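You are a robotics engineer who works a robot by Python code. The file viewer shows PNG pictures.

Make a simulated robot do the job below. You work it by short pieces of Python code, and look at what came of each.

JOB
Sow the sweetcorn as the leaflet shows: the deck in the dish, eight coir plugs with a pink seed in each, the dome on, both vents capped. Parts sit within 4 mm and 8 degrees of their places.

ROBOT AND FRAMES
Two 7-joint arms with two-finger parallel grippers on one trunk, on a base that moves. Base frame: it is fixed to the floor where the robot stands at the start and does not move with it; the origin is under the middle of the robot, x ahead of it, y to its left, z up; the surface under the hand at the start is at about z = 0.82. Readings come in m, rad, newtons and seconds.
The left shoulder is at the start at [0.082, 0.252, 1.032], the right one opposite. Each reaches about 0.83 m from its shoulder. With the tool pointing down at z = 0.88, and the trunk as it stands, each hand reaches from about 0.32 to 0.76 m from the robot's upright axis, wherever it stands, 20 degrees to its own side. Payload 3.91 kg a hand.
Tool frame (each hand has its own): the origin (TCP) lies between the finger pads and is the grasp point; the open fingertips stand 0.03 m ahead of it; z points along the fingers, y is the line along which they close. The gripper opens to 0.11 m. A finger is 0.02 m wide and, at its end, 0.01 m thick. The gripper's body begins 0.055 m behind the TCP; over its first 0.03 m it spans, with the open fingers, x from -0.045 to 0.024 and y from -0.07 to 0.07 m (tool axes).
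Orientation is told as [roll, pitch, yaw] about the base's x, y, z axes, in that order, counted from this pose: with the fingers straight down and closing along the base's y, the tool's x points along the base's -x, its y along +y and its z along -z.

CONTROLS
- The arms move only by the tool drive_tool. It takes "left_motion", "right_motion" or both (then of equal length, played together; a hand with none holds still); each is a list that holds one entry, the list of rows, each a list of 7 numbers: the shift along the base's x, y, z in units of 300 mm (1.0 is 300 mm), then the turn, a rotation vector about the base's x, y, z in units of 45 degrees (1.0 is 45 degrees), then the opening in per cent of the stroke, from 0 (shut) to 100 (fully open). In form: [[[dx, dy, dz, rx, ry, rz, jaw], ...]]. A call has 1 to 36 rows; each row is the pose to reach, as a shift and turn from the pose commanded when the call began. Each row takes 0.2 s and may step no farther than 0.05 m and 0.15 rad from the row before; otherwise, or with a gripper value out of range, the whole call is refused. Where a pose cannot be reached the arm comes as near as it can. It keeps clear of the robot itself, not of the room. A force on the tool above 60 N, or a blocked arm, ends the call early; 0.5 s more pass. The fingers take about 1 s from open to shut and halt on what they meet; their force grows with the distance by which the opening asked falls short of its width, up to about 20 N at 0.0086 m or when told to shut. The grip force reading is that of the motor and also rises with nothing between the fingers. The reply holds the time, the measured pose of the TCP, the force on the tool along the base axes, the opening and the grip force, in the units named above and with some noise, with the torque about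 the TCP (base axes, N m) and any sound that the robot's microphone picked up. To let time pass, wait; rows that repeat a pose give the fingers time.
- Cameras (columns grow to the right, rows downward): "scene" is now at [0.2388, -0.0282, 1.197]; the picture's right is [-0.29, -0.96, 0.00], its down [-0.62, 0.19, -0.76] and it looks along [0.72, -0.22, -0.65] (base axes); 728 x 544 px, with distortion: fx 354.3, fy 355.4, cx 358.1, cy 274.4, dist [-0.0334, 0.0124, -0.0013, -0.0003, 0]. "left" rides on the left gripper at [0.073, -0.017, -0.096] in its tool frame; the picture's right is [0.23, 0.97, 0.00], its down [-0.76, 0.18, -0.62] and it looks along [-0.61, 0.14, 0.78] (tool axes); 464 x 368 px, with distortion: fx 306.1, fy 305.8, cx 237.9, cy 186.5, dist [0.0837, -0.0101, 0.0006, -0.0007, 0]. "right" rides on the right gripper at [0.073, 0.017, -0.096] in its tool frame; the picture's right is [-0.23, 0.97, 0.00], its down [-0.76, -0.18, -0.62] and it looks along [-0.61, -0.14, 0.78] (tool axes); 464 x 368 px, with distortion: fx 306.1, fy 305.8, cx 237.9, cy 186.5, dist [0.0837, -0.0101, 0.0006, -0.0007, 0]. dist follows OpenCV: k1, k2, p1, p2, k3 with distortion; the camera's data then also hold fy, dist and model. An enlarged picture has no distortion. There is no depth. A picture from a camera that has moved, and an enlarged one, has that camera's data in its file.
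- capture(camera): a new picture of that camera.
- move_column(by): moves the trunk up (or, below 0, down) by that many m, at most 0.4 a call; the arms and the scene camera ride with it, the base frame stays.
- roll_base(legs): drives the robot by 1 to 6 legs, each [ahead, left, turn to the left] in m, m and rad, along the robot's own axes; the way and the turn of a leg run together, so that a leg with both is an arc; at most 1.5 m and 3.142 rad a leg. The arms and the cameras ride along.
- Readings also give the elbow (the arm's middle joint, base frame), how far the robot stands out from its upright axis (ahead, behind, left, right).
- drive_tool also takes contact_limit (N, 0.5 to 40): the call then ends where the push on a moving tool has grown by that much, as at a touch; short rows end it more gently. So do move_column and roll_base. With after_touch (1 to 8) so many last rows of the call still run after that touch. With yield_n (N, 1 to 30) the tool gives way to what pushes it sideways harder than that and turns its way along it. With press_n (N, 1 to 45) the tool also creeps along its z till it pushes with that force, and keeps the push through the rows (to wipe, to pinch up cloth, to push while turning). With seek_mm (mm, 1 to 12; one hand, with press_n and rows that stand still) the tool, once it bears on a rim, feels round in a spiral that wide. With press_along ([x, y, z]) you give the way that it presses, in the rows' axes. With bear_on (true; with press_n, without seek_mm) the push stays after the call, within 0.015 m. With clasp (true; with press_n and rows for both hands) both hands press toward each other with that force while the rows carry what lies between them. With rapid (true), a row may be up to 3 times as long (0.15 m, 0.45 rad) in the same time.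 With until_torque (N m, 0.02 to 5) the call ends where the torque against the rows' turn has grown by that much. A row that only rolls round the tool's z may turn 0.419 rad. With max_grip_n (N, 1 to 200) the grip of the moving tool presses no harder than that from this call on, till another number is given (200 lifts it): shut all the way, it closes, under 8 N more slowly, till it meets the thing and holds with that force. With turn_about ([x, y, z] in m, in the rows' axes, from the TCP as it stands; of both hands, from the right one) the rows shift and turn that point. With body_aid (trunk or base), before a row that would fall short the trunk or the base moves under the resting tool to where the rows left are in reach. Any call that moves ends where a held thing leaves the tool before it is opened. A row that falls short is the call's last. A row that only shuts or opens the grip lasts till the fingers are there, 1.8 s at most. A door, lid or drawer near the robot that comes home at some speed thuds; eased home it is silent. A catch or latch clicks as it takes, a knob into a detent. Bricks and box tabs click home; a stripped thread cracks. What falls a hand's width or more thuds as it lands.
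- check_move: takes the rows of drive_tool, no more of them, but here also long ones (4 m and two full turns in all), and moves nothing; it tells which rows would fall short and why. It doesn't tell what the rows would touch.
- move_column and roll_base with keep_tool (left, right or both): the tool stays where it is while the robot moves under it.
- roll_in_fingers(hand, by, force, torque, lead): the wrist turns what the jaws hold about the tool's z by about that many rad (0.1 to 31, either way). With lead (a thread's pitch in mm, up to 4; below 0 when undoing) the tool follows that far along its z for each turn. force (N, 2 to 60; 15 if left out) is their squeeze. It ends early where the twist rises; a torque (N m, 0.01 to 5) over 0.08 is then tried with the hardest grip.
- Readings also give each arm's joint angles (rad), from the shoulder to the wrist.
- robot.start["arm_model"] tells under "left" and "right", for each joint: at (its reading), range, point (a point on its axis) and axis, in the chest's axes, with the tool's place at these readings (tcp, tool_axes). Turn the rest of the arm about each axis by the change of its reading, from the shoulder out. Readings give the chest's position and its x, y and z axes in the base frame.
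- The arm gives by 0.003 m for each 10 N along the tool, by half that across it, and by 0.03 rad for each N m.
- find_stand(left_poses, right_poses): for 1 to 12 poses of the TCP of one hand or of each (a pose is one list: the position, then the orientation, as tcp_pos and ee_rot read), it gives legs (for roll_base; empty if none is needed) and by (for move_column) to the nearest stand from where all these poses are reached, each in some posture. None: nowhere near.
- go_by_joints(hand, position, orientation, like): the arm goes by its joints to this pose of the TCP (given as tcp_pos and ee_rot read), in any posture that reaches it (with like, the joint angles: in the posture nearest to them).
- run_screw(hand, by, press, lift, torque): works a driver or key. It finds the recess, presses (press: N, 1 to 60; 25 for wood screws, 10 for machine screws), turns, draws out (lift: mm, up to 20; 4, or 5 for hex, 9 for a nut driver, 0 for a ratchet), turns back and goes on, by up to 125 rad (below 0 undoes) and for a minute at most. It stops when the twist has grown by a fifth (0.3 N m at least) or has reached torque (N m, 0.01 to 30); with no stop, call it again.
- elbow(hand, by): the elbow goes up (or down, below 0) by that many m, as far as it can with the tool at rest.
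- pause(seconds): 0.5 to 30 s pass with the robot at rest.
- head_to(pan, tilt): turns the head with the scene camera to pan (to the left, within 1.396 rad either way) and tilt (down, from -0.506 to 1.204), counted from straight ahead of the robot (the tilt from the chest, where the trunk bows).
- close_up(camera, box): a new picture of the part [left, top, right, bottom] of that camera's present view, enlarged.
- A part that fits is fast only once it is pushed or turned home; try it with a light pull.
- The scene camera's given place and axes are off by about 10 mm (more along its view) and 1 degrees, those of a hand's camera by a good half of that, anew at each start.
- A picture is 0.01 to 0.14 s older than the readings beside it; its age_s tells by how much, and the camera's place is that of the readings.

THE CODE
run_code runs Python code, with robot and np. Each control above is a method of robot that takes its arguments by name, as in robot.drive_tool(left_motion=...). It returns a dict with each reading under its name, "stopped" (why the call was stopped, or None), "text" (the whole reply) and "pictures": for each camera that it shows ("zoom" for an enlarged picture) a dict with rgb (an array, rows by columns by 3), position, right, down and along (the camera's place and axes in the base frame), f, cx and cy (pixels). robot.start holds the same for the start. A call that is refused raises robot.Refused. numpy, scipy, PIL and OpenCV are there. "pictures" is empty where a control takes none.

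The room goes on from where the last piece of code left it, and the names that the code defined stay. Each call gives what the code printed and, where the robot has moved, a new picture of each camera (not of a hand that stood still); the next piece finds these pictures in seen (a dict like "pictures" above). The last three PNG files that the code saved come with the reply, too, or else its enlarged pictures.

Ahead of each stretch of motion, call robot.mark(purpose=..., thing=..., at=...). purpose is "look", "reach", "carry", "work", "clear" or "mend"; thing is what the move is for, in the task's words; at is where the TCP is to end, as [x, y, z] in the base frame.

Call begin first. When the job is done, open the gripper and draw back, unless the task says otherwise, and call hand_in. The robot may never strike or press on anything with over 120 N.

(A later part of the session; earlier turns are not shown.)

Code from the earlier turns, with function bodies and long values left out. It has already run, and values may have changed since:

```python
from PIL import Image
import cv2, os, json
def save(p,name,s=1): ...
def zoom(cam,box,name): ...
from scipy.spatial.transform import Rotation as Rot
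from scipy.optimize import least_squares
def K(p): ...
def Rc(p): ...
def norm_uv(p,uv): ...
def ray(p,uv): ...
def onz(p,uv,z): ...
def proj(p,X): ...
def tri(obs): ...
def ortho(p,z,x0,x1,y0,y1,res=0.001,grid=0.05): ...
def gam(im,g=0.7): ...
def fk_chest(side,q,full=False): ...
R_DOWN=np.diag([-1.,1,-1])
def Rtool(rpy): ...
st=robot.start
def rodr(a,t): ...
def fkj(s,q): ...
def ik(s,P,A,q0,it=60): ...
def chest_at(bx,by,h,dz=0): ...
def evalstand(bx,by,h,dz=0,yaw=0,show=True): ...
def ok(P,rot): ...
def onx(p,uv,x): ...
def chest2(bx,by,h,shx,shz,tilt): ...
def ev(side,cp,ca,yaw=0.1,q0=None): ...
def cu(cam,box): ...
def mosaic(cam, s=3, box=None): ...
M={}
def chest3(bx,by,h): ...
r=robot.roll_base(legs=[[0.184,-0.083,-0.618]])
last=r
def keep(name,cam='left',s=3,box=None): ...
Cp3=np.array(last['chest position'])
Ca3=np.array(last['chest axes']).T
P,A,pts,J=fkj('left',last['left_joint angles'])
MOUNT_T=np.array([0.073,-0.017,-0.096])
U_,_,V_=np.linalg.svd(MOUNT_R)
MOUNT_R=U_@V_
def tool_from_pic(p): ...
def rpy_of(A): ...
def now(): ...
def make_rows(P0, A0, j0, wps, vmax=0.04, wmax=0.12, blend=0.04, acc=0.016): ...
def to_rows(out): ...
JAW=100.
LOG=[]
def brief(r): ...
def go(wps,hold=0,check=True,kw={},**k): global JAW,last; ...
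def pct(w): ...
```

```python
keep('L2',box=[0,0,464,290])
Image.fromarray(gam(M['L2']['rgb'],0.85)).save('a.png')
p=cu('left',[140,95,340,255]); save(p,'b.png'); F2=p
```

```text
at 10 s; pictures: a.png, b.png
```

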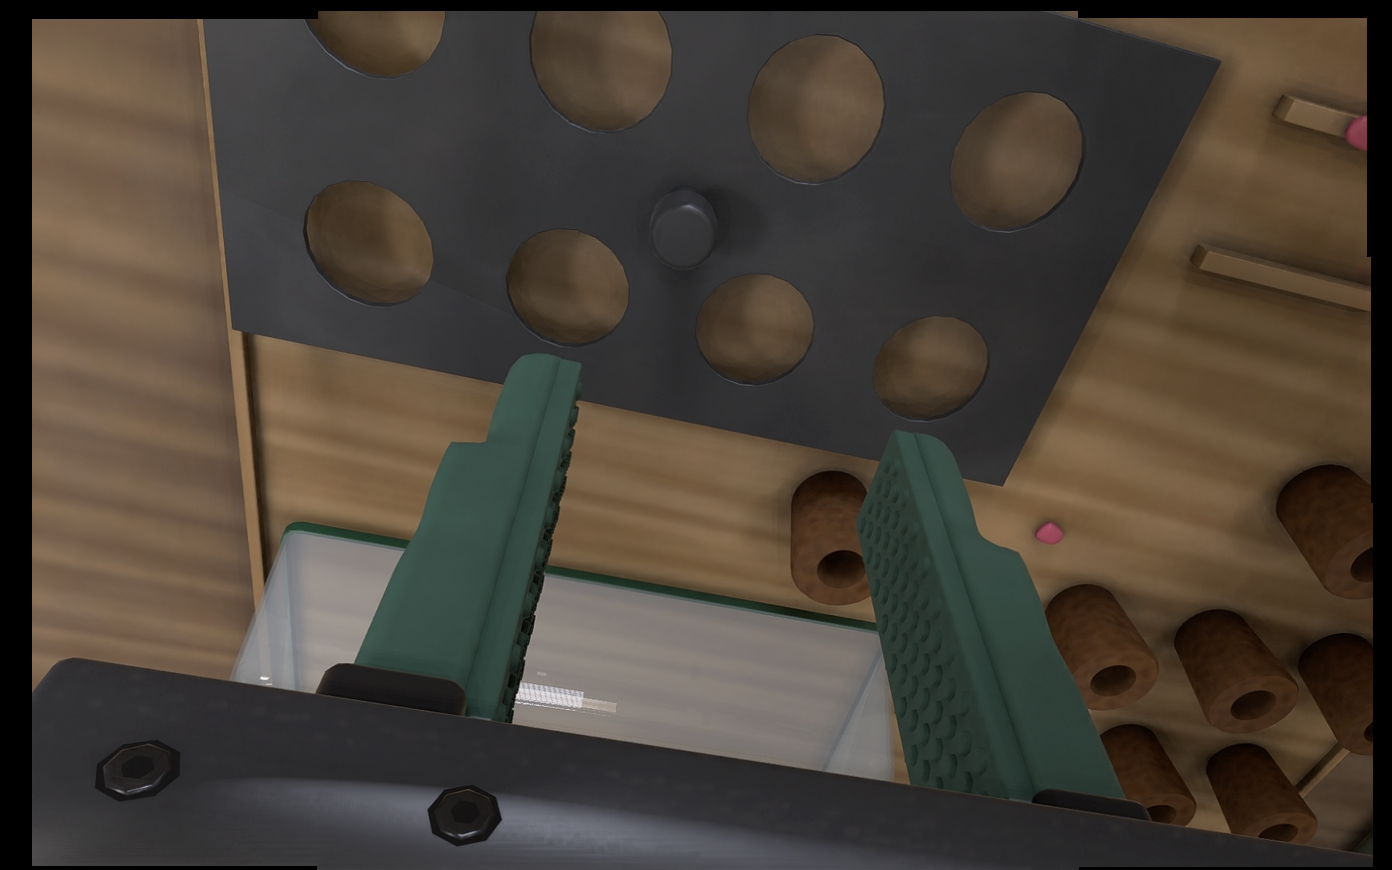

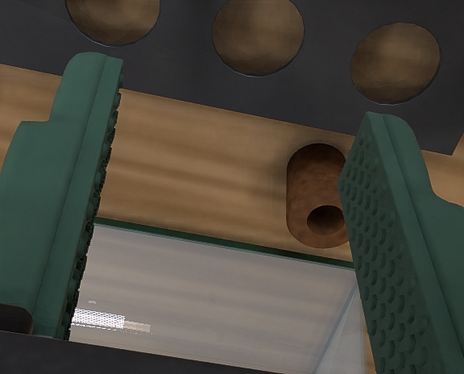

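```python
from scipy.ndimage import map_coordinates, gaussian_filter
def samp(img,uv):
    return np.stack([map_coordinates(img[...,c],[uv[:,1],uv[:,0]],order=1,mode='nearest') for c in range(img.shape[2])],-1)
def fimg(p):
    if 'fl' not in p: p['fl']=cv2.GaussianBlur(np.sqrt(p['rgb'].astype(np.float32)/255),(0,0),0.8)
    return p['fl']
def fit_circle(p,C,r,search=0.003,sign=0,rtol=0.0015,ret=False,tol=0.0003):
    # circle in a level plane; sign +1: brighter outside, -1: darker outside
    img=fimg(p); C=np.array(C,float); th=np.linspace(0,2*np.pi,72,endpoint=False)
    rs=np.arange(max(r-search,0.001),r+search,0.0001)
    X=C+np.stack([np.outer(np.cos(th),rs),np.outer(np.sin(th),rs),np.zeros((72,len(rs)))],-1)
    uv=proj(p,X.reshape(-1,3)); H,W=img.shape[:2]
    v=samp(img,uv).reshape(72,len(rs),3); inside=((uv[:,0]>2)&(uv[:,0]<W-3)&(uv[:,1]>2)&(uv[:,1]<H-3)).reshape(72,-1).all(1)&(v.sum(2).min(1)>0.02)
    g=np.gradient(v,axis=1); g=np.linalg.norm(g,axis=2) if sign==0 else sign*g.sum(2)
    g=gaussian_filter(g,(0.5,1.5),mode=('wrap','nearest'))
    k=g[:,2:-2].argmax(1)+2; ii=np.arange(72); a,b,c=g[ii,k-1],g[ii,k],g[ii,k+1]; dk=np.clip(0.5*(a-c)/np.minimum(a-2*b+c,-1e-9),-1,1)
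    rr=rs[k]+dk*0.0001; E=np.stack([rr*np.cos(th),rr*np.sin(th)],1)[inside]
    if len(E)<20: return None
    rng=np.random.default_rng(0); best=None
    for it in range(300):
        s=E[rng.choice(len(E),3,replace=False)]
        try: x=np.linalg.solve(np.c_[2*s,np.ones(3)],(s**2).sum(1))
        except: continue
        R_=np.sqrt(max(x[2]+x[0]**2+x[1]**2,0))
        if abs(R_-r)>rtol: continue
        inl=np.abs(np.linalg.norm(E-x[:2],axis=1)-R_)<tol
        if best is None or inl.sum()>best.sum(): best=inl
    if best is None or best.sum()<12: return None
    for it in range(3):
        s=E[best]; x=np.linalg.lstsq(np.c_[2*s,np.ones(len(s))],(s**2).sum(1),rcond=None)[0]; R_=np.sqrt(x[2]+x[0]**2+x[1]**2)
        best=np.abs(np.linalg.norm(E-x[:2],axis=1)-R_)<tol*1.3
    return C+[x[0],x[1],0],R_,int(best.sum())
def pink_mask(rgb):
    f=rgb.astype(np.float32)+1; return (f[...,0]>1.45*f[...,1])&(f[...,2]>1.02*f[...,1])&(f[...,0]>50)
def blob(p,uv,maskf=pink_mask,rad=40):
    m=maskf(p['rgb']).astype(np.uint8); m=cv2.morphologyEx(m,cv2.MORPH_OPEN,np.ones((2,2),np.uint8),anchor=(0,0)) if False else m
    n,lab,stt,cen=cv2.connectedComponentsWithStats(m)
    c=[(np.linalg.norm(cen[i]-uv),i) for i in range(1,n) if stt[i,4]>25]
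    if not c or min(c)[0]>rad: return None
    i=min(c)[1]; return cen[i],lab==i
clicks={
'L0':{'sB1':(190,127),'sB2':(64,103),'pA1':(181,342),'pB1':(63,469),'tNR':(408,91),'tNL':(880,195),'tFR':(406,493),'tFL':(769,552)},
'L1':{'s7':(1009,77),'s8':(1112,419),'pX':(801,223),'pB3':(1145,160),'pB2':(1331,81),'pC2':(1336,275),'hF4':(332,213),'hF3':(458,148),'hF2':(594,77),'hN4':(216,42),'cFL':(889,56),'vL':(909,527),'vR':(587,638),'knob':(462,38)},
'L2':{'s7':(1049,533),'pX':(841,568),'pB3':(1113,680),'pB2':(1254,705),'hF4':(368,243),'hF3':(568,286),'hF2':(755,329),'hF1':(932,368),'hN1':(1017,162),'hN2':(816,109),'hN3':(600,55),'cFL':(1003,486),'cNL':(1221,61),'cFR':(232,328),'knob':(683,235)},
'R0':{'s7':(919,468),'s8':(970,676),'sB1':(1248,185),'sB2':(1138,212),'sB3':(1031,240),'sA1':(1257,73),'sA2':(1026,137),'sA3':(920,165),'pX':(764,556),'pB3':(1001,551),'pC2':(1122,630),'pA1':(1267,370),'hF4':(419,498),'hF3':(523,474),'hF2':(631,448),'hF1':(743,422),'hN1':(709,300),'hN2':(587,332),'hN3':(470,362),'hN4':(358,392),'cFL':(838,463),'cNL':(780,198),'cNR':(242,345),'cFR':(381,565),'knob':(546,434),'vL':(813,763),'vR':(560,806)},
'S3':{'s7':(600,351),'s8':(575,158),'pX':(755,314),'pB3':(555,260),'pB2':(459,255),'pB1':(364,247),'pC1':(378,165),'pC2':(465,170),'pA1':(348,347),'pA2':(451,356),'hF1':(758,437),'hF2':(863,446),'hF3':(969,454),'hF4':(1078,463),'hN1':(778,553),'hN2':(893,563),'hN3':(1010,574),'hN4':(1130,584),'cFL':(678,376),'cNL':(706,618),'cFR':(1127,409),'cNR':(1251,670),'knob':(946,481),'vL':(737,124),'vR':(972,137)},
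'S2':{'pC1':(650,540),'pB1':(630,615),'pA1':(606,706),'pC2':(772,594),'pB2':(758,679),'pA2':(745,779),'tNR':(358,700),'tNL':(97,546),'tFR':(443,523),'tFL':(205,407)}}
KIND={'p':(0.875,0.008,1),'h':(0.852,0.018,-1),'t':(0.927,0.007,1),'v':(0.912,0.007,1)}
OBS={}
for vn,d in clicks.items():
    p=M[vn]
    for fn,uv in d.items():
        uv=np.array(uv,float); w=0.5; info=''
        if fn[0]=='s':
            b=blob(p,uv)
            if b is not None: info='blob %s'%(b[0]-uv).round(1); uv=b[0]; w=1
        elif fn[0] in KIND:
            z,r0,sg=KIND[fn[0]]; f=fit_circle(p,onz(p,uv,z),r0,0.003,sg,0.002)
            if f is not None:
                u2=proj(p,f[0])[0]; info='r%.4f n%d %s'%(f[1],f[2],(u2-uv).round(1))
                if f[2]>30 and np.linalg.norm(u2-uv)<5: uv=u2; w=1
        OBS[vn,fn]=(uv,w); 
        if info: print(vn,fn,info,end=' | ')
    print()
```

```text
L0 sB1 blob [-1.1  1.2] | L0 sB2 blob [ 0.4 -0.1] | L0 pA1 r0.0084 n72 [ 0.6 -0. ] | L0 pB1 r0.0085 n72 [-0.4 -0.5] | L0 tNR r0.0073 n47 [-4.9  0. ] | L0 tNL r0.0072 n45 [4.8 3.2] | L0 tFR r0.0078 n50 [-1.3  2.9] | L0 tFL r0.0083 n29 [-7.1  1.4] | 
L1 s7 blob [-1.5  0.1] | L1 s8 blob [-0.8 -0.1] | L1 pX r0.0083 n50 [1.1 1.3] | L1 pB3 r0.0084 n72 [-0.2  0.6] | L1 pB2 r0.0084 n72 [-1.4  2.1] | L1 pC2 r0.0084 n72 [-0.8  1.4] | L1 hF4 r0.0175 n42 [1.5 0.7] | L1 hF3 r0.0176 n45 [0.7 1.3] | L1 hF2 r0.0177 n38 [0.8 2.1] | L1 hN4 r0.0175 n30 [0.5 2.7] | L1 vL r0.0076 n72 [2.1 4.5] | L1 vR r0.0076 n52 [-1.7  5. ] | 
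L2 s7 blob [ 0.1 -0.1] | L2 pX r0.0083 n66 [0.1 1.2] | L2 pB3 r0.0084 n72 [-0.4  0.6] | L2 pB2 r0.0083 n72 [-1.1  0.1] | L2 hF4 r0.0176 n47 [2.1 1.7] | L2 hF3 r0.0176 n54 [0.4 2.4] | L2 hF2 r0.0176 n55 [-0.7  0.7] | L2 hF1 r0.0173 n46 [-0.9 -0.4] | L2 hN1 r0.0176 n57 [-1.4  0.6] | L2 hN2 r0.0178 n63 [-0.6  2. ] | L2 hN3 r0.0178 n36 [1.4 0.6] | 
R0 s7 blob [-0.3  0. ] | R0 s8 blob [-0.3 -0.5] | R0 sB1 blob [-1.3 -0.6] | R0 sB2 blob [ 0.3 -0.1] | R0 sB3 blob [-0.7 -0.3] | R0 sA1 blob [-0.4 -0.3] | R0 sA2 blob [-1.3 -0.9] | R0 sA3 blob [ 0.1 -0.2] | R0 pX r0.0086 n68 [-0.7  1.2] | R0 pB3 r0.0086 n72 [-0.1  1.5] | R0 pC2 r0.0086 n72 [0.1 0.8] | R0 pA1 r0.0086 n72 [-1.3  1.3] | R0 hF4 r0.0179 n35 [-0.2 -0.6] | R0 hF3 r0.0179 n49 [-0.1 -0.7] | R0 hF2 r0.0179 n50 [-0.4 -0.1] | R0 hF1 r0.0181 n44 [ 0.1 -0.1] | R0 hN1 r0.0181 n59 [-0.8  1.1] | R0 hN2 r0.0180 n65 [-0.3  0.5] | R0 hN3 r0.0180 n59 [0.2 0.6] | R0 hN4 r0.0179 n52 [ 0.8 -0.4] | R0 vL r0.0079 n59 [-0.   3.2] | R0 vR r0.0078 n49 [-1.6  3.6] | 
S3 s7 blob [ 0.6 -0.8] | S3 s8 blob [-0.6 -1. ] | S3 pX r0.0085 n63 [-1.  -1.1] | S3 pB3 r0.0084 n72 [-0.5  0.7] | S3 pB2 r0.0085 n72 [-0.5 -0.9] | S3 pB1 r0.0085 n72 [-0.   0.8] | S3 pC1 r0.0084 n72 [-0.3 -1.1] | S3 pC2 r0.0085 n72 [-0.1 -0.6] | S3 pA1 r0.0084 n72 [-0.5  0.2] | S3 pA2 r0.0085 n72 [-0. -1.] | S3 hF1 r0.0177 n27 [-1.8  0.4] | S3 hF2 r0.0178 n46 [-1.   0.8] | S3 hF3 r0.0178 n47 [-0.1  1.6] | S3 hF4 r0.0177 n33 [-0.3  1.3] | S3 hN1 r0.0179 n49 [-1.1  0.6] | S3 hN2 r0.0178 n59 [-1.   0.6] | S3 hN3 r0.0177 n44 [-0.5  0.3] | S3 hN4 r0.0177 n50 [-1.6  0.4] | S3 vL r0.0079 n65 [ 0.9 -1.7] | S3 vR r0.0075 n48 [ 2.7 -1.1] | 
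S2 pC1 r0.0086 n72 [-0.2 -1.6] | S2 pB1 r0.0086 n72 [-1.1  1.6] | S2 pA1 r0.0086 n72 [-1.3  0.8] | S2 pC2 r0.0086 n71 [-0.6 -1.5] | S2 pB2 r0.0086 n72 [0.6 0.2] | S2 pA2 r0.0087 n72 [-1.3  0.9] | S2 tNR r0.0057 n43 [ 1.6 -0.7] | S2 tNL r0.0071 n42 [ 1.1 -3.8] | S2 tFR r0.0079 n47 [ 2.3 -2.1] | S2 tFL r0.0078 n48 [ 0.8 -2.2] |
at 10 s; pictures: none, as the robot has not moved
```

```python
def crop(p,c,h=40,s=5,g=0.7,marks=()):
    x0,y0=int(round(c[0]))-h,int(round(c[1]))-h
    pad=cv2.copyMakeBorder(p['rgb'],300,300,300,300,cv2.BORDER_CONSTANT)
    im=cv2.resize(gam(pad[y0+300:y0+300+2*h,x0+300:x0+300+2*h],g),None,fx=s,fy=s,interpolation=cv2.INTER_CUBIC)
    stp=10 if h<=60 else 50
    for t in range((x0//stp+1)*stp,x0+2*h,stp):
        u=int((t-x0+0.5)*s); cv2.line(im,(u,0),(u,6),(0,255,255),1)
        if t%(2*stp)==0: cv2.putText(im,str(t),(u-12,18),0,0.35,(0,255,255),1)
    for t in range((y0//stp+1)*stp,y0+2*h,stp):
        v=int((t-y0+0.5)*s); cv2.line(im,(0,v),(6,v),(0,255,255),1)
        if t%(2*stp)==0: cv2.putText(im,str(t),(8,v+4),0,0.35,(0,255,255),1)
    for m in marks: cv2.drawMarker(im,(int((m[0]-x0+0.5)*s),int((m[1]-y0+0.5)*s)),(255,0,0),cv2.MARKER_CROSS,9,1)
    return im
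cs=[('L1',(386,322)),('L0',(1060,466)),('L0',(1014,553)),('L2',(582,363)),('L2',(896,431)),('L2',(856,522))]
ims=[crop(M[n],c,marks=[c]) for n,c in cs]
Image.fromarray(np.vstack([np.hstack(ims[:3]),np.hstack(ims[3:])])).save('a.png')
```

```text
at 10 s; pictures: a.png
```

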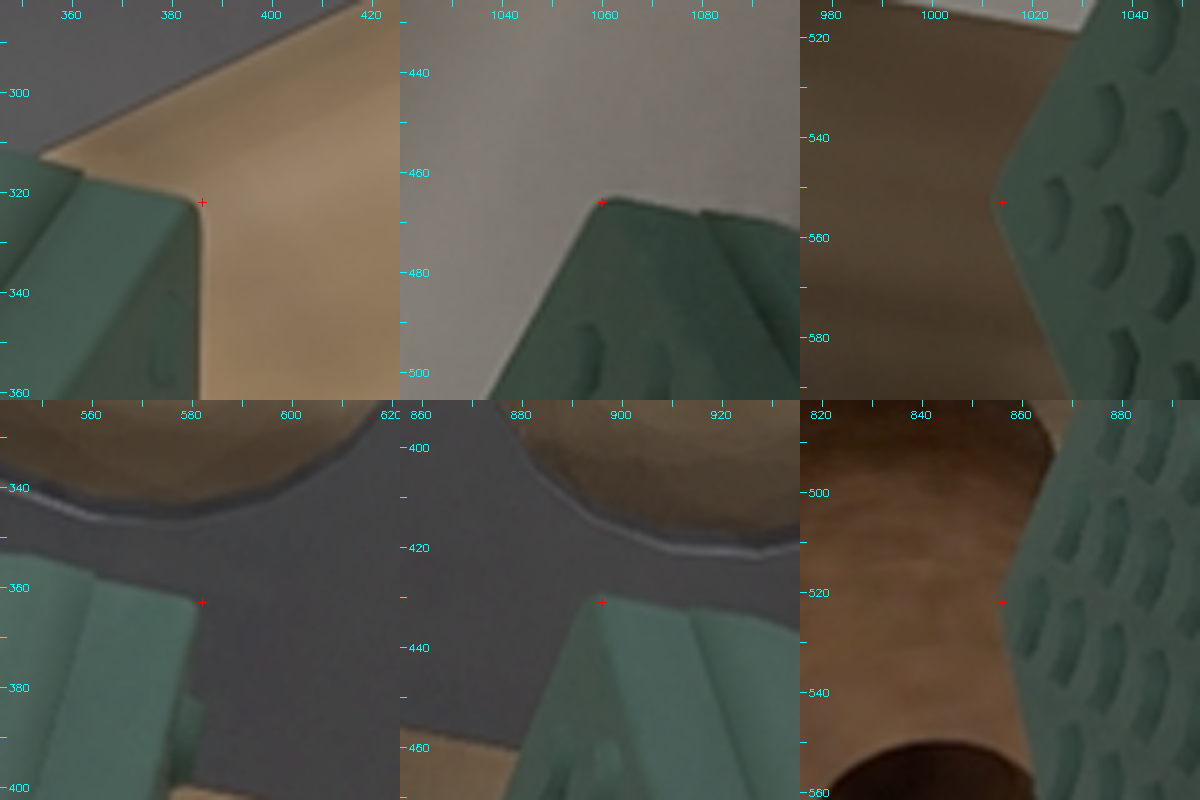

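```python
FING=[(0.110,-1,1,(385.5,321.5)),(0.110,1,1,(1059.5,464)),(0.110,1,-1,(1011,552.5)),(0.0501,-1,1,(581.5,362)),(0.0501,1,1,(894,429)),(0.0501,1,-1,(855,522))]
def camcorr(p,c,d=None):
    R=Rc(p); pos=np.array(p['position'])+R@c[:3]; R=R@cv2.Rodrigues(c[3:6].copy())[0]
    if d is not None: pos=pos+d[:3]; R=cv2.Rodrigues(d[3:6].copy())[0]@R
    return pos,R
def pin(p,pos,R,X):
    Y=(np.atleast_2d(X)-pos)@R; return Y[:,:2]/Y[:,2:]*p['f']+[p['cx'],p['cy']]
def bundle(OBS,sp=0.0004,sr=0.0008,verbose=True,extra=None):
    views=sorted({v for v,f in OBS}); cnt={}
    for v,f in OBS: cnt.setdefault(f,[]).append(v)
    feats=[f for f in cnt if len(cnt[f])>1]
    X0=[tri([(M[v],OBS[v,f][0]) for v in cnt[f]])[0] for f in feats]
    cams=['left','right','scene']; nv=len(views)
    vo={v:([i for i,f in enumerate(feats) if (v,f) in OBS],np.array([OBS[v,f][0] for f in feats if (v,f) in OBS]),np.array([OBS[v,f][1] for f in feats if (v,f) in OBS])) for v in views}
    def unpack(x): return x[:18].reshape(3,6),x[18:18+6*nv].reshape(nv,6),x[18+6*nv:21+6*nv],x[21+6*nv:].reshape(-1,3)
    def res(x,parts=False):
        C,D,Fg,X=unpack(x); out=[]; per={}
        for i,v in enumerate(views):
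            p=M[v]; pos,R=camcorr(p,C[cams.index(p['cam'])],D[i]); idx,uv,w=vo[v]
            e=pin(p,pos,R,X[idx])-uv; per[v]=e; out.append((e*w[:,None]/0.7).ravel())
            k=2 if p['cam']=='scene' else 1
            out.append(D[i,:3]/sp/k); out.append(D[i,3:]/sr/k)
        out.append((C/np.array([[.006]*3+[.01]*3]*2+[[.012]*3+[.018]*3])).ravel())
        pos=MOUNT_T+MOUNT_R@C[0,:3]; R=MOUNT_R@cv2.Rodrigues(C[0,3:].copy())[0]
        Xf=np.array([[sx*(0.01+Fg[0]),sy*(w/2+Fg[1]),0.03+Fg[2]] for w,sy,sx,uv in FING])
        e=pin(M['L0'],pos,R,Xf)-np.array([f[3] for f in FING]); per['fing']=e; out.append(e.ravel()/1.0)
        out.append(Fg/[0.002,0.002,0.002])
        for grp in ('p','h','t'):
            z=X[[i for i,f in enumerate(feats) if f[0]==grp],2]
            if len(z)>1: out.append((z-z.mean())/(0.0003 if grp!='t' else 0.002))
        if extra: out.append(extra(dict(zip(feats,X))))
        return per if parts else np.concatenate(out)
    x0=np.r_[np.zeros(21+6*nv),np.array(X0).ravel()]
    s=least_squares(res,x0,loss='soft_l1',f_scale=2,x_scale=0.001)
    C,D,Fg,X=unpack(s.x); per=res(s.x,True)
    sd=np.sqrt(np.diag(np.linalg.inv(s.jac.T@s.jac))); sC,sD,sF,sX=unpack(sd)
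    if verbose:
        print('cost',s.cost,'n',len(s.fun)-len(s.x)); print('mounts mm/mrad\n',(C*1000).round(1),'\nsd',(sC[0]*1000).round(1)); print('finger',(Fg*1000).round(2),(sF*1000).round(2))
        for i,v in enumerate(views): print(v,'rms %.2f'%np.sqrt((per[v]**2).mean()),'d',(D[i]*1000).round(1))
        print('fing',per['fing'].round(1).tolist())
        for f,x_,s_ in zip(feats,X,sX): print(f,x_.round(4),(s_*1000).round(1),end=' | ')
    return dict(zip(cams,C)),dict(zip(views,D)),Fg,dict(zip(feats,X))
CAL,DV,FG,PT=bundle(OBS)
print('\nleft cam in tool',MOUNT_T+MOUNT_R@CAL['left'][:3])
```

```text
cost 471.3969359894052 n 129
mounts mm/mrad
 [[-2.1 -0.3 -8.6  6.3  1.1 -1.7]
 [ 4.4 -1.9  3.6  6.2 -0.   1. ]
 [-3.4  5.4 -3.4 -0.1 -0.6 11.2]] 
sd [0.4 1.2 1.6 2.5 2.3 1.1]
finger [-0.22  0.91  0.07] [0.11 0.2  1.83]
L0 rms 34.27 d [ 0.   0.1 -0.1  0.2 -0.2  0.2]
L1 rms 0.62 d [-0.4 -0.   0.  -0.1  0.5 -0.4]
L2 rms 0.38 d [ 0.3 -0.1  0.1 -0.1 -0.2  0.2]
R0 rms 0.30 d [ 0.  0. -0.  0.  0. -0.]
S2 rms 1.69 d [-0.1 -0.3  0.4 -1.   0.2 -0.9]
S3 rms 1.07 d [ 0.2  0.2 -0.4  0.8 -0.7  0.8]
fing [[0.5, -0.4], [0.5, 0.0], [0.2, 0.1], [-0.5, 0.5], [-0.7, -0.3], [0.2, 0.1]]
sB1 [ 0.5616 -0.0515  0.8394] [0.7 0.8 2.1] | sB2 [ 0.5629 -0.0966  0.8396] [0.7 0.7 2.1] | pA1 [ 0.6363 -0.0491  0.8722] [0.7 0.7 2. ] | pB1 [ 0.704  -0.0485  0.8728] [3.8 1.  2. ] | tNR [0.5057 0.0519 0.9286] [0.7 0.6 2.3] | tNL [0.5015 0.1954 0.9305] [0.9 0.8 2.6] | tFR [0.6508 0.0556 0.9283] [1.5 0.8 2.5] | tFL [0.6434 0.1985 0.931 ] [2.2 1.1 3.1] | s7 [ 0.6793 -0.2025  0.8319] [0.8 0.7 2.1] | s8 [ 0.8472 -0.1852  0.8301] [1.7 0.9 2.7] | pX [ 0.6884 -0.2913  0.8724] [0.7 0.5 2. ] | pB3 [ 0.7137 -0.1701  0.8724] [0.7 0.7 2. ] | pB2 [ 0.7117 -0.1087  0.8724] [0.8 0.8 2. ] | pC2 [ 0.7858 -0.1064  0.8724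] [0.9 0.9 2. ] | hF4 [ 0.6204 -0.4586  0.8579] [0.7 0.6 2.1] | hF3 [ 0.6186 -0.4011  0.8578] [0.7 0.5 2.1] | hF2 [ 0.6168 -0.3437  0.8578] [0.7 0.5 2.1] | hN4 [ 0.5569 -0.4605  0.8581] [0.7 0.6 2.1] | cFL [ 0.6492 -0.2447  0.8586] [0.8 0.6 2.2] | vL [ 0.812  -0.289   0.9124] [1.6 0.7 2.6] | vR [ 0.8129 -0.4414  0.9155] [3.2 1.8 3.6] | knob [ 0.5864 -0.3733  0.8829] [0.7 0.5 2.2] | hF1 [ 0.6147 -0.2861  0.858 ] [0.7 0.6 2.1] | hN1 [ 0.5515 -0.2882  0.8579] [0.6 0.5 2.1] | hN2 [ 0.5534 -0.3456  0.8579] [0.6 0.5 2.1] | hN3 [ 0.5552 -0.4031  0.858 ] [0.6 0.5 2.1] | cNL [ 0.515  -0.2489  0.8591] [0.7 0.6 2.2] | cFR [ 0.6589 -0.4995  0.8555] [2.5 2.  4.4] | cNR [ 0.5221 -0.5003  0.8607] [3.  4.7 7.6] | pC1 [ 0.7835 -0.0449  0.8724] [1.1 0.9 2. ] | pA2 [ 0.6378 -0.111   0.8724] [0.8 0.7 2. ] | 
left cam in tool [ 0.078  -0.0203 -0.1026]
at 10 s; pictures: none, as the robot has not moved
```

```python
OBS['L0','pB2']=OBS.pop(('L0','pB1'))
CAL,DV,FG,PT=bundle(OBS)
def cal(p,name=None):
    q=dict(p); pos,R=camcorr(p,CAL[p['cam']],DV.get(name)); q.update(position=pos,right=R[:,0],down=R[:,1],along=R[:,2]); return q
def V(n): return cal(M[n],n)
ims=[gam(ortho(V(n),0.865,0.68,0.92,0.02,0.36,0.0005,0.02),0.8) for n in ('L0','S3','S2','S1')]
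Image.fromarray(np.vstack([np.hstack(ims[:2]),np.hstack(ims[2:])])).save('a.png')
```

```text
cost 20.07999819380797 n 129
mounts mm/mrad
 [[-2.4 -0.2 -8.7  6.9  2.6 -0.5]
 [ 4.1 -3.3  3.1  3.7  1.5  1. ]
 [-2.1  6.6 -5.3  2.7 -3.8 11.9]] 
sd [0.3 1.2 1.6 2.4 1.9 1.1]
finger [-0.2   0.92  0.02] [0.1  0.2  1.83]
L0 rms 0.40 d [-0.   0.1 -0.1  0.3  0.1 -0.2]
L1 rms 0.60 d [-0.4 -0.   0.2 -0.   0.3 -0.3]
L2 rms 0.34 d [ 0.4 -0.1 -0.  -0.2 -0.3  0.3]
R0 rms 0.29 d [ 0.  0. -0.  0.  0.  0.]
S2 rms 0.35 d [ 0.  -0.4  0.2 -1.  -0.1 -0.2]
S3 rms 0.43 d [ 0.2  0.3 -0.2  1.  -0.4  0.2]
fing [[0.4, -0.1], [0.5, -0.2], [0.1, -0.0], [-0.4, 0.6], [-0.6, -0.4], [0.3, 0.2]]
sB1 [ 0.561  -0.051   0.8393] [0.7 0.7 2.1] | sB2 [ 0.5624 -0.0961  0.8394] [0.7 0.6 2.1] | pA1 [ 0.636  -0.0483  0.8718] [0.7 0.6 2. ] | tNR [0.5051 0.0524 0.9293] [0.7 0.6 2.3] | tNL [0.501  0.1957 0.9312] [0.9 0.8 2.6] | tFR [0.6487 0.0564 0.9303] [1.4 0.7 2.5] | tFL [0.642  0.1988 0.9325] [2.2 1.  3.1] | s7 [ 0.6797 -0.2017  0.8312] [0.8 0.6 2.1] | s8 [ 0.8483 -0.1842  0.8295] [1.7 0.8 2.7] | pX [ 0.6888 -0.2909  0.8718] [0.7 0.5 2. ] | pB3 [ 0.7143 -0.1693  0.8718] [0.7 0.6 2. ] | pB2 [ 0.7123 -0.1076  0.8718] [0.7 0.7 2. ] | pC2 [ 0.7867 -0.1052  0.8717] [0.9 0.7 2. ] | hF4 [ 0.6206 -0.4586  0.857 ] [0.7 0.6 2.1] | hF3 [ 0.6188 -0.4009  0.857 ] [0.7 0.5 2.1] | hF2 [ 0.617  -0.3434  0.857 ] [0.7 0.5 2. ] | hN4 [ 0.557  -0.4604  0.8572] [0.7 0.6 2.1] | cFL [ 0.6495 -0.2441  0.8579] [0.8 0.6 2.2] | vL [ 0.8127 -0.2886  0.9121] [1.6 0.6 2.5] | vR [ 0.8127 -0.4408  0.9159] [3.2 1.8 3.5] | knob [ 0.5865 -0.3732  0.8821] [0.7 0.5 2.2] | hF1 [ 0.615  -0.2856  0.8572] [0.7 0.5 2.1] | hN1 [ 0.5516 -0.2878  0.8572] [0.6 0.5 2. ] | hN2 [ 0.5534 -0.3454  0.8571] [0.6 0.4 2.1] | hN3 [ 0.5552 -0.4029  0.8571] [0.6 0.5 2.1] |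 cNL [ 0.5149 -0.2484  0.8586] [0.7 0.6 2.2] | cFR [ 0.6595 -0.4997  0.8542] [2.4 2.  4.4] | cNR [ 0.5223 -0.5005  0.8594] [3.  4.7 7.6] | pB1 [ 0.7104 -0.046   0.8718] [0.9 0.7 2. ] | pC1 [ 0.7845 -0.0436  0.8717] [1.1 0.8 2. ] | pA2 [ 0.6382 -0.1101  0.8718] [0.8 0.6 2. ] |
at 10 s; pictures: a.png
```

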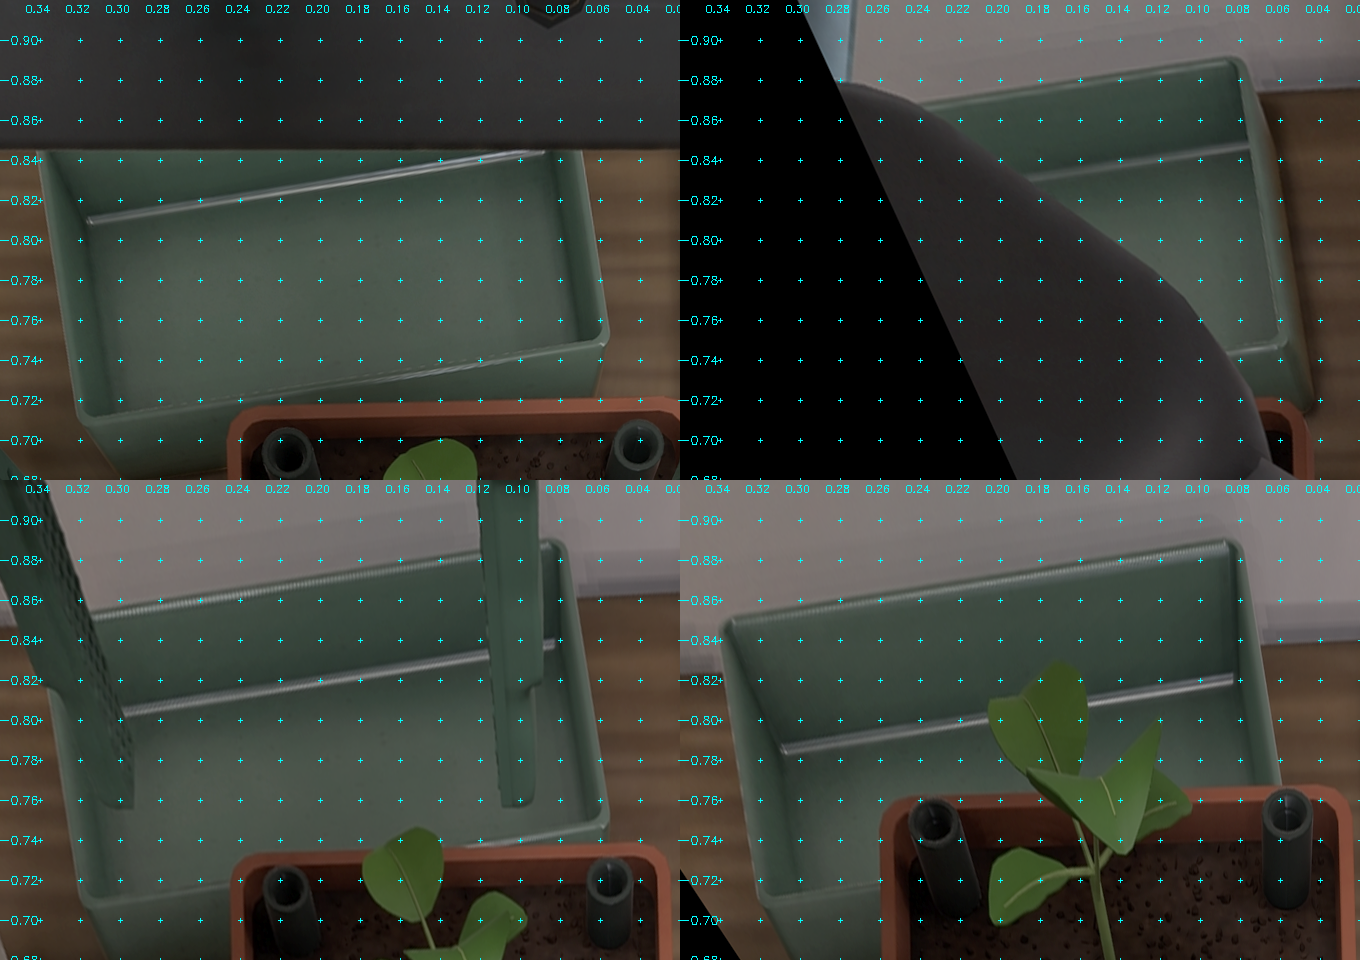

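```python
def rect(p,C,yaw,hx,hy,res=0.00025):
    # level top view about C, turned by yaw; up is the local +x, left the local +y
    xs=np.arange(hx,-hx-res/2,-res); ys=np.arange(hy,-hy-res/2,-res)
    X,Y=np.meshgrid(xs,ys,indexing='ij'); c,s=np.cos(yaw),np.sin(yaw)
    P=np.stack([C[0]+c*X-s*Y,C[1]+s*X+c*Y,np.full_like(X,C[2])],-1).reshape(-1,3)
    uv=pin(p,np.array(p['position']),Rc(p),P).astype(np.float32)
    return cv2.remap(p['rgb'],uv[:,0].reshape(X.shape),uv[:,1].reshape(X.shape),cv2.INTER_CUBIC),xs,ys
def rect_lines(p,C,yaw,hx,hy,lx=(),ly=(),res=0.00025,g=0.7):
    im,xs,ys=rect(p,C,yaw,hx,hy,res); im=np.ascontiguousarray(gam(im,g))
    for x in lx:
        r_=int(round((hx-x)/res)); 
        if 0<=r_<im.shape[0]: im[r_,::6]=(255,255,0)
    for y in ly:
        c_=int(round((hy-y)/res)); 
        if 0<=c_<im.shape[1]: im[::6,c_]=(255,255,0)
    return im
DC=np.array([0.7995,0.199,0.865]); DY=0.150
ims=[rect_lines(V(n),DC,DY,0.085,0.145,(-0.073,0.073),(-0.134,0.134),res=0.0004) for n in ('L0','S3','S2','S1')]
Image.fromarray(np.vstack([np.hstack(ims[:2]),np.hstack(ims[2:])])).save('a.png')
H=np.array([PT[k] for k in ('hF1','hF2','hF3','hF4','hN1','hN2','hN3','hN4')]); KC=H.mean(0)
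d=(H[0]+H[4]-H[3]-H[7])/2; KY=np.arctan2(-d[0],d[1]); print(KC,KY,np.linalg.norm(d)/3,np.linalg.norm(H[:4].mean(0)-H[4:].mean(0)))
ims=[rect_lines(V(n),KC+[0,0,0.001],KY,0.085,0.145,(-0.0675,0.0675),(-0.128,0.128),res=0.0004) for n in ('L2','S3','R0','L1')]
Image.fromarray(np.vstack([np.hstack(ims[:2]),np.hstack(ims[2:])])).save('b.png')
```

```text
[ 0.5861 -0.3731  0.8571] 0.03191942647358392 0.05760918161115513 0.06357880479584128
at 10 s; pictures: a.png, b.png
```

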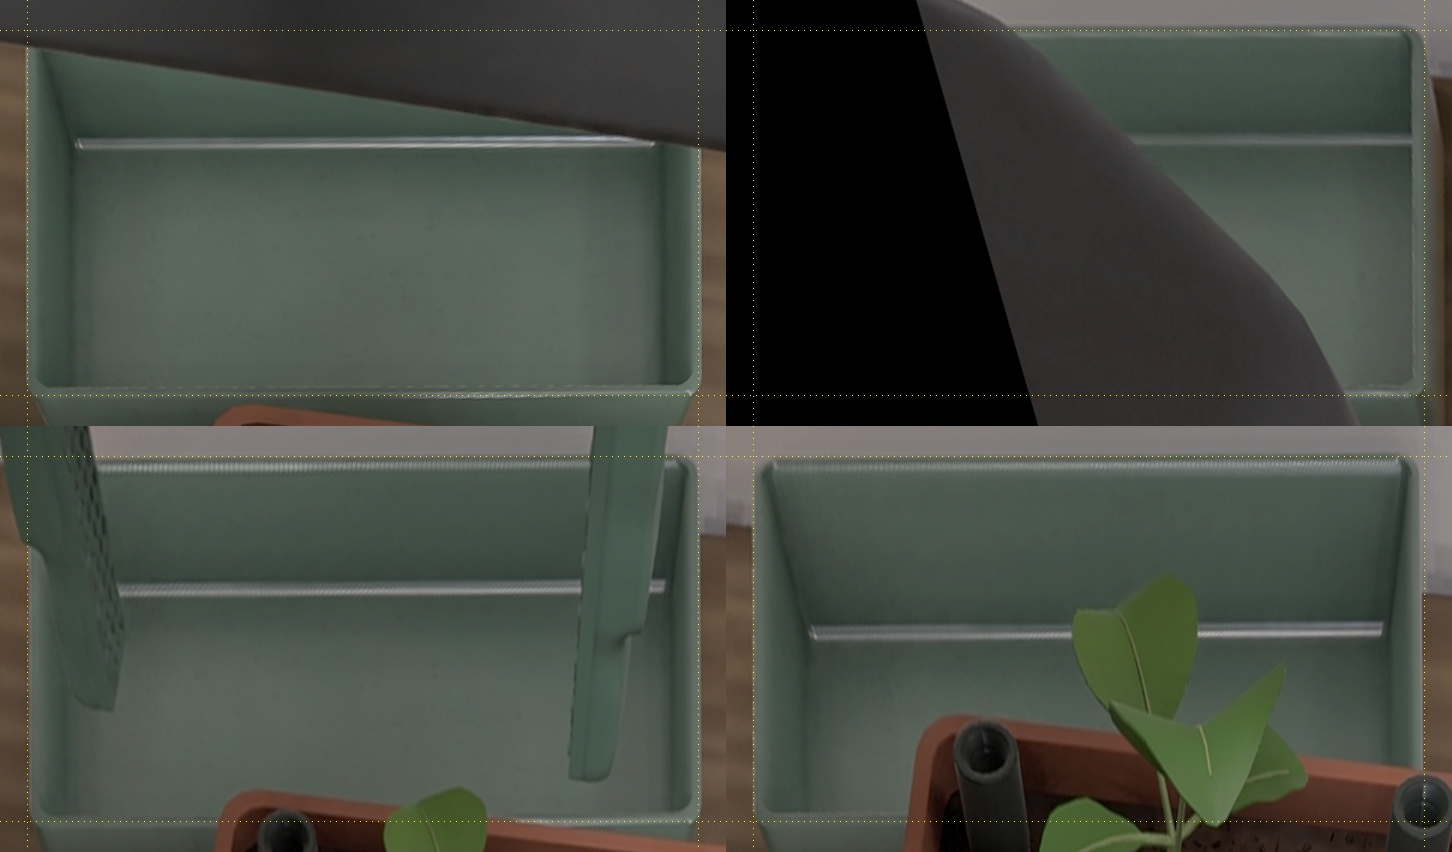

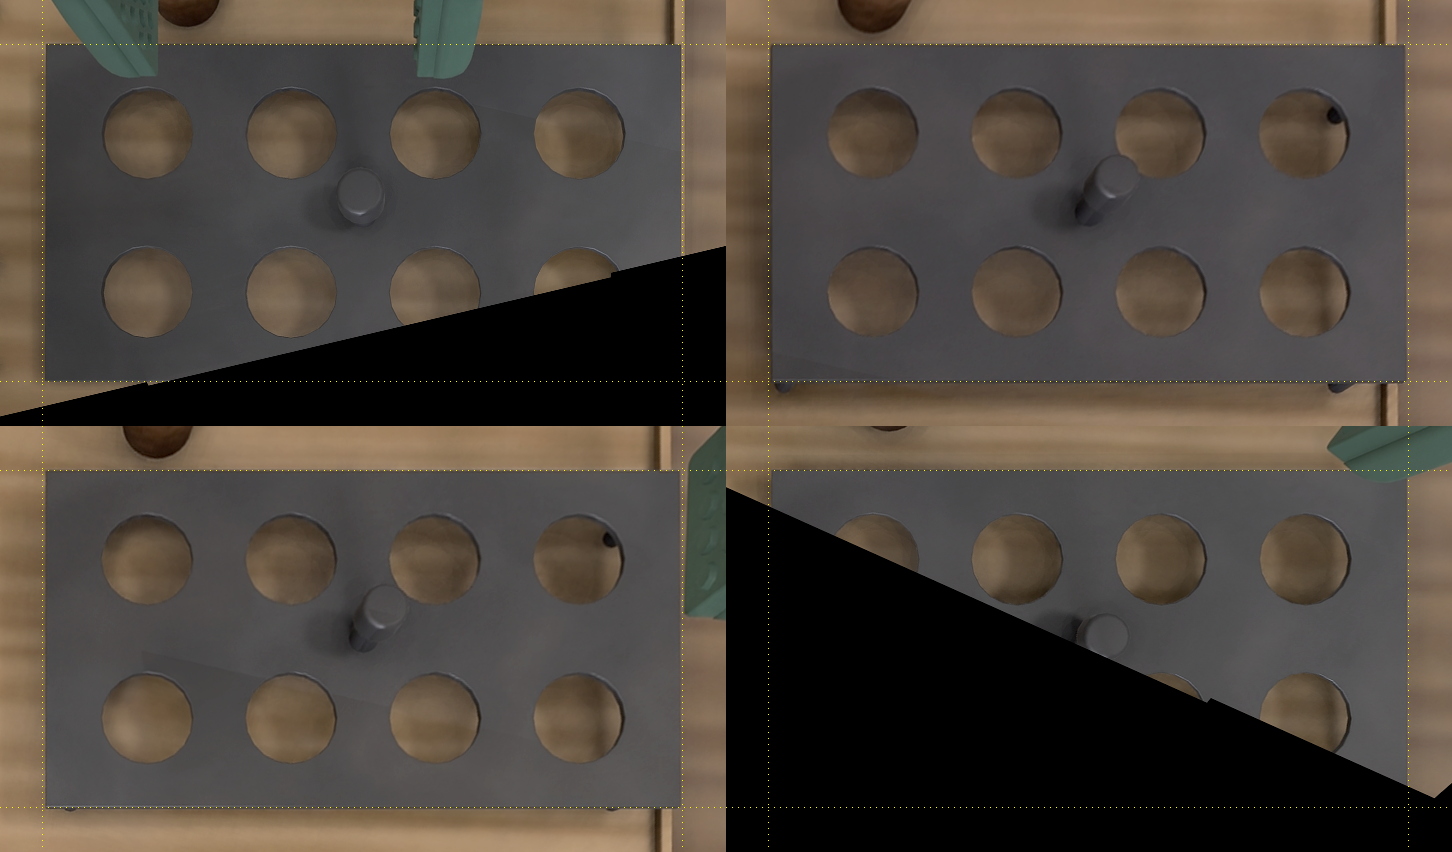

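```python
DC=np.array([0.800,0.1988,0.865]); DY=0.154
CMDP=np.array([0.583,-0.365,1.02]); CMDA=Rtool([0,0,0.03])
def go(wps,hold=0,check=True,kw={},base='cam',**k):
    global last,JAW,CMDP,CMDA
    P0,A0=now() if base=='cam' else (CMDP.copy(),CMDA.copy())
    out=make_rows(P0,A0,JAW,wps,**k)
    if hold: out=np.vstack([out]+[out[-1:]]*hold)
    return run(out,check,kw,wps[-1][0])
def run(out,check=True,kw={},aim=None):
    global last,JAW,CMDP,CMDA
    rows=to_rows(out)
    if check:
        c=robot.check_move(left_motion=rows)['text']
        if 'every row is in reach' not in c: print('CHECK:',c); raise RuntimeError('not in reach')
    last=robot.drive_tool(left_motion=rows,**kw); JAW=out[-1][6]
    CMDP=CMDP+out[-1][:3]; CMDA=Rot.from_rotvec(out[-1][3:6]).as_matrix()@CMDA
    P,A=now()
    print('rows',len(out),'aim',None if aim is None else np.array(aim).round(4),'cam-cmd mm',((P-CMDP)*1000).round(1),'mrad',(Rot.from_matrix(A@CMDA.T).as_rotvec()*1000).round(0))
    if last['stopped']: CMDP,CMDA=P,A
    brief(last); return last
def grip(j,n=1,**kw):
    return run(np.array([[0,0,0,0,0,0,j]]*n,float),False,kw)
robot.mark(purpose="reach",thing="deck",at=[0.5862,-0.3731,0.897])
go([([0.5862,-0.3731,0.95],KY,pct(0.036)),([0.5862,-0.3731,0.897],KY,pct(0.034))],vmax=0.03,acc=0.012)
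keep('L3',box=[0,0,464,275])
Image.fromarray(gam(M['L3']['rgb'],0.8)).save('a.png')
```

```text
rows 7 aim [ 0.5862 -0.3731  0.897 ] cam-cmd mm [0.9 1.3 1.4] mrad [ 5. -2.  2.]
t 12.1 stopped None | cam-tcp [ 0.588  -0.3727  0.8977] [ 0.001 -0.005  0.032] | read [0.5867, -0.3732, 0.8981] [0.0, -0.008, 0.032] | F [0.9, 0.5, 0.0] M [0.0, -0.01, 0.04] w 0.0343 g 0.1 | elb [0.6105, -0.0831, 1.1877] q [1.649, 0.264, -1.836, 1.368, -1.655, 1.25, -1.349]
  >> left joints allow a turn about the tool's z of: [1.571, -4.363]
at 12 s; pictures: scene, left, a.png
```

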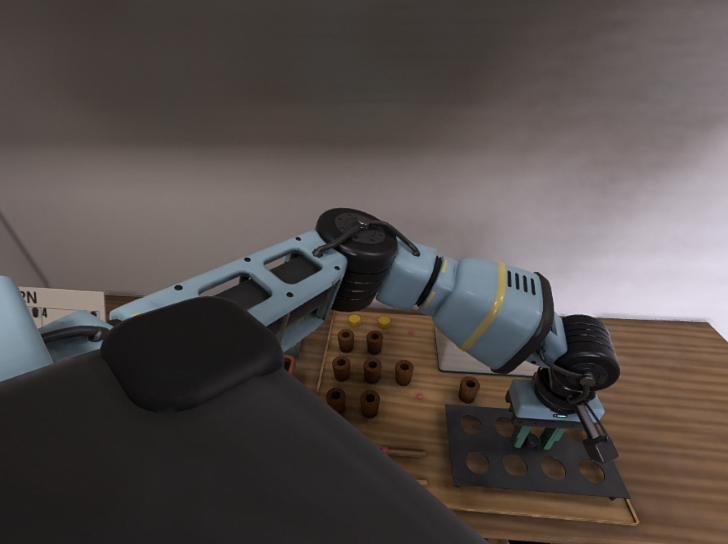

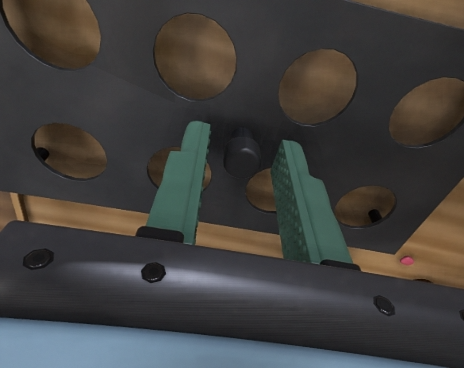

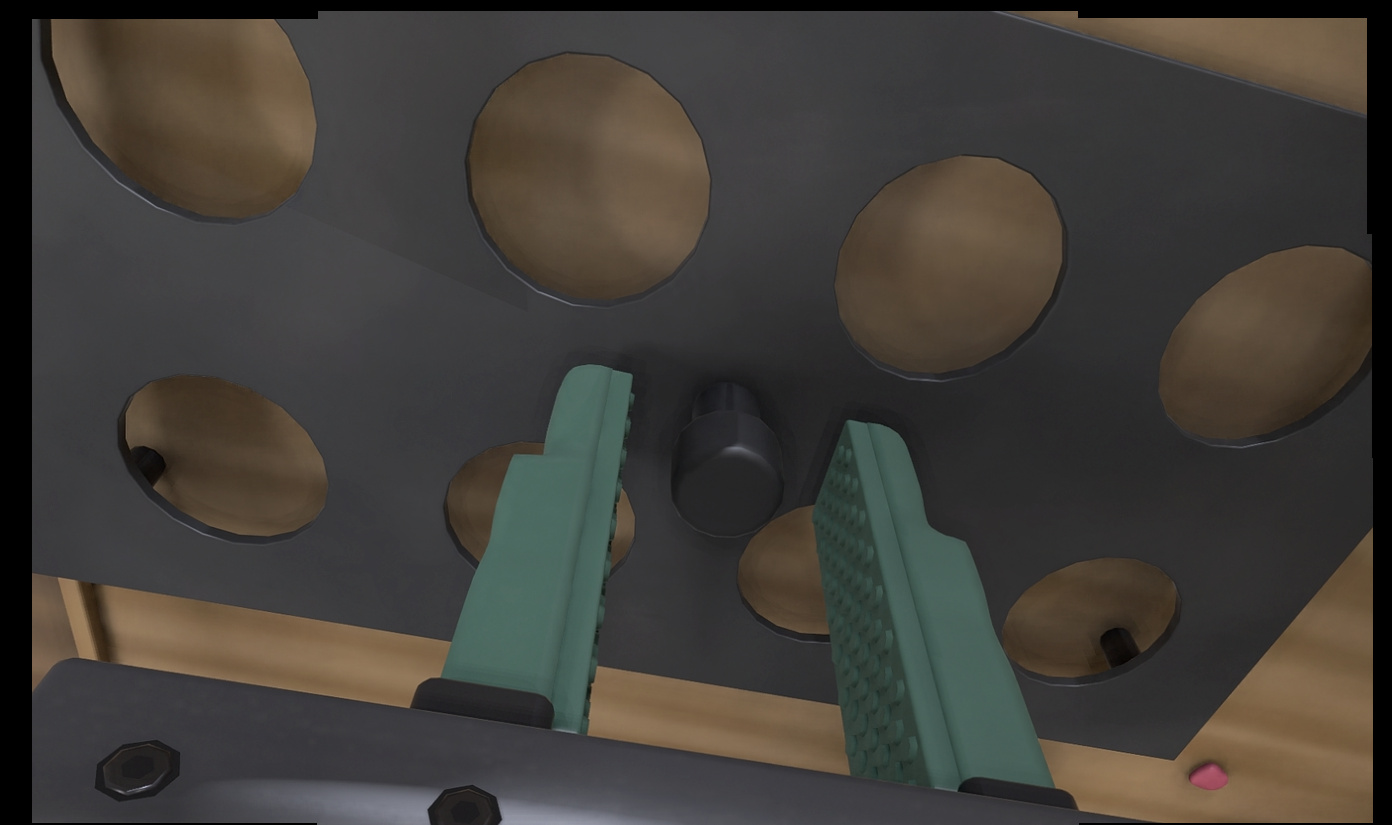

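```python
def add_view(vn,names,tol=8):
    p=cal(M[vn])
    for fn in names:
        X=PT[fn]; uv=proj(p,X)[0]
        if fn[0]=='s':
            b=blob(M[vn],uv)
            if b is not None: OBS[vn,fn]=(b[0],1); print(fn,(b[0]-uv).round(1),end=' | ')
        elif fn[0] in KIND:
            z,r0,sg=KIND[fn[0]]; f=fit_circle(p,X,r0,0.003,sg,0.002,tol=0.0004)
            if f is not None and f[2]>30: OBS[vn,fn]=(proj(p,f[0])[0],1); print(fn,((f[0]-X)*1000).round(1)[:2],'r%.4f'%f[1],f[2],end=' | ')
    print()
add_view('L3',['hN1','hN2','hN3','hN4','hF1','hF4','s7'])
OBS['L3','cFL']=(np.array([1174,760.]),0.5)
FING+= [(0.0343,-1,1,(632.5,374)),(0.0343,1,1,(847.5,420)),(0.0343,1,-1,(812,516))]
CAL,DV,FG,PT=bundle(OBS,sp=0.0007,sr=0.0012)
def tool_true(n):
    q=V(n); c=CAL['left']; Rm=MOUNT_R@cv2.Rodrigues(c[3:].copy())[0]; tm=MOUNT_T+MOUNT_R@c[:3]
    A=Rc(q)@Rm.T; return q['position']-A@tm,A
print()
for n in ('L0','L1','L2','L3'):
    P,A=tool_true(n); print(n,P,rpy_of(A),'cam',tool_from_pic(M[n])[0],'read',M[n]['tcp'],M[n]['rpy'])
P,A=tool_true('L3'); H=np.array([PT[k] for k in ('hF1','hF2','hF3','hF4','hN1','hN2','hN3','hN4')]); print('deck centre in tool',A.T@(H.mean(0)-P))
```

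```text
hN1 [1.2 0.8] r0.0184 45 | hN2 [ 0.5 -0.3] r0.0176 62 | hN3 [ 0.5 -0. ] r0.0178 59 | hF1 [ 0.4 -0.7] r0.0170 48 | hF4 [0.7 1.1] r0.0167 47 | s7 [-1.1  0.9] | 
cost 39.90204131958817 n 149
mounts mm/mrad
 [[-2.5 -0.6 -8.3  4.7  3.2 -0.7]
 [ 3.5 -3.3  3.7  3.1  3.5  1.3]
 [-1.3  7.1 -5.5  3.8 -5.2 11.7]] 
sd [0.3 1.2 1.5 2.5 2.  1.3]
finger [-0.17  0.77 -0.07] [0.09 0.13 1.83]
L0 rms 0.37 d [-0.1  0.1 -0.2  0.4  0.  -0.5]
L1 rms 0.57 d [-0.4  0.2  0.2  0.5 -0.  -0.3]
L2 rms 0.57 d [ 0.8 -0.2 -0.2 -0.1 -0.1  0.7]
L3 rms 0.77 d [-0.3 -0.1  0.3 -0.9 -0.2 -0.3]
R0 rms 0.33 d [ 0.   0.  -0.1  0.1  0.   0. ]
S2 rms 0.30 d [-0.2 -0.4  0.4 -1.3 -0.1 -0. ]
S3 rms 0.45 d [ 0.3  0.3 -0.4  1.4 -0.7 -0. ]
fing [[0.5, 0.2], [0.7, 0.1], [0.0, 0.6], [0.3, 1.1], [-0.8, -0.2], [-0.1, 0.8], [-1.0, -0.4], [0.1, -0.8], [0.3, -1.5]]
sB1 [ 0.5617 -0.0507  0.8388] [0.7 0.7 2.1] | sB2 [ 0.5631 -0.0958  0.8388] [0.7 0.7 2.1] | pA1 [ 0.6366 -0.048   0.8715] [0.7 0.7 2. ] | tNR [0.5056 0.0526 0.9289] [0.8 0.7 2.3] | tNL [0.5014 0.1959 0.9308] [1.  1.  2.6] | tFR [0.6491 0.0566 0.9301] [1.4 0.8 2.5] | tFL [0.6427 0.1992 0.9321] [2.3 1.2 3.2] | s7 [ 0.6805 -0.2015  0.8308] [0.8 0.6 2.1] | s8 [ 0.8495 -0.1838  0.829 ] [1.7 0.8 2.7] | pX [ 0.6895 -0.2907  0.8714] [0.7 0.5 2. ] | pB3 [ 0.715  -0.169   0.8715] [0.8 0.6 2. ] | pB2 [ 0.713  -0.1073  0.8716] [0.8 0.7 2. ] | pC2 [ 0.7876 -0.1048  0.8714] [1.  0.8 2. ] | hF4 [ 0.6215 -0.4582  0.8565] [0.7 0.6 2. ] | hF3 [ 0.6197 -0.4008  0.8563] [0.7 0.6 2. ] | hF2 [ 0.6179 -0.3432  0.8563] [0.7 0.5 2. ] | hN4 [ 0.5578 -0.4603  0.8565] [0.7 0.7 2. ] | cFL [ 0.6503 -0.2439  0.8575] [0.8 0.6 2.1] | vL [ 0.8137 -0.2883  0.9117] [1.6 0.6 2.5] | vR [ 0.8143 -0.4409  0.9149] [3.2 1.8 3.5] | knob [ 0.5873 -0.3731  0.8814] [0.7 0.6 2.2] | hF1 [ 0.6159 -0.2857  0.8563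] [0.7 0.5 2. ] | hN1 [ 0.5523 -0.2876  0.8571] [0.6 0.5 2. ] | hN2 [ 0.5542 -0.3455  0.8562] [0.6 0.5 2. ] | hN3 [ 0.556  -0.4031  0.8563] [0.6 0.5 2. ] | cNL [ 0.5156 -0.2484  0.8579] [0.7 0.6 2.2] | cFR [ 0.6607 -0.4998  0.8531] [2.5 2.1 4.4] | cNR [ 0.5232 -0.5006  0.8585] [3.  4.7 7.6] | pB1 [ 0.7111 -0.0457  0.8715] [1.  0.8 2. ] | pC1 [ 0.7854 -0.0431  0.8715] [1.2 0.9 2. ] | pA2 [ 0.6389 -0.1099  0.8715] [0.8 0.7 2. ] | 
L0 [0.5064 0.147  1.1194] [-0.0003  0.0013 -0.0012] cam [0.5065 0.1469 1.1196] read [0.5055 0.149  1.1195] [0.    0.001 0.   ]
L1 [ 0.6456 -0.3068  1.1182] [ 0.0012  0.001  -0.6205] cam [ 0.646  -0.307   1.1181] read [ 0.646  -0.3083  1.1173] [ 0.     0.001 -0.621]
L2 [ 0.5829 -0.3643  1.0206] [0.0038 0.003  0.0319] cam [ 0.5821 -0.3641  1.0207] read [ 0.5821 -0.3653  1.0209] [0.005 0.002 0.031]
L3 [ 0.5877 -0.373   0.898 ] [-0.0001 -0.005   0.0322] cam [ 0.588  -0.3727  0.8977] read [ 0.5867 -0.3732  0.8981] [ 0.    -0.008  0.032]
deck centre in tool [ 0.001  -0.      0.0415]
at 12 s; pictures: none, as the robot has not moved
```

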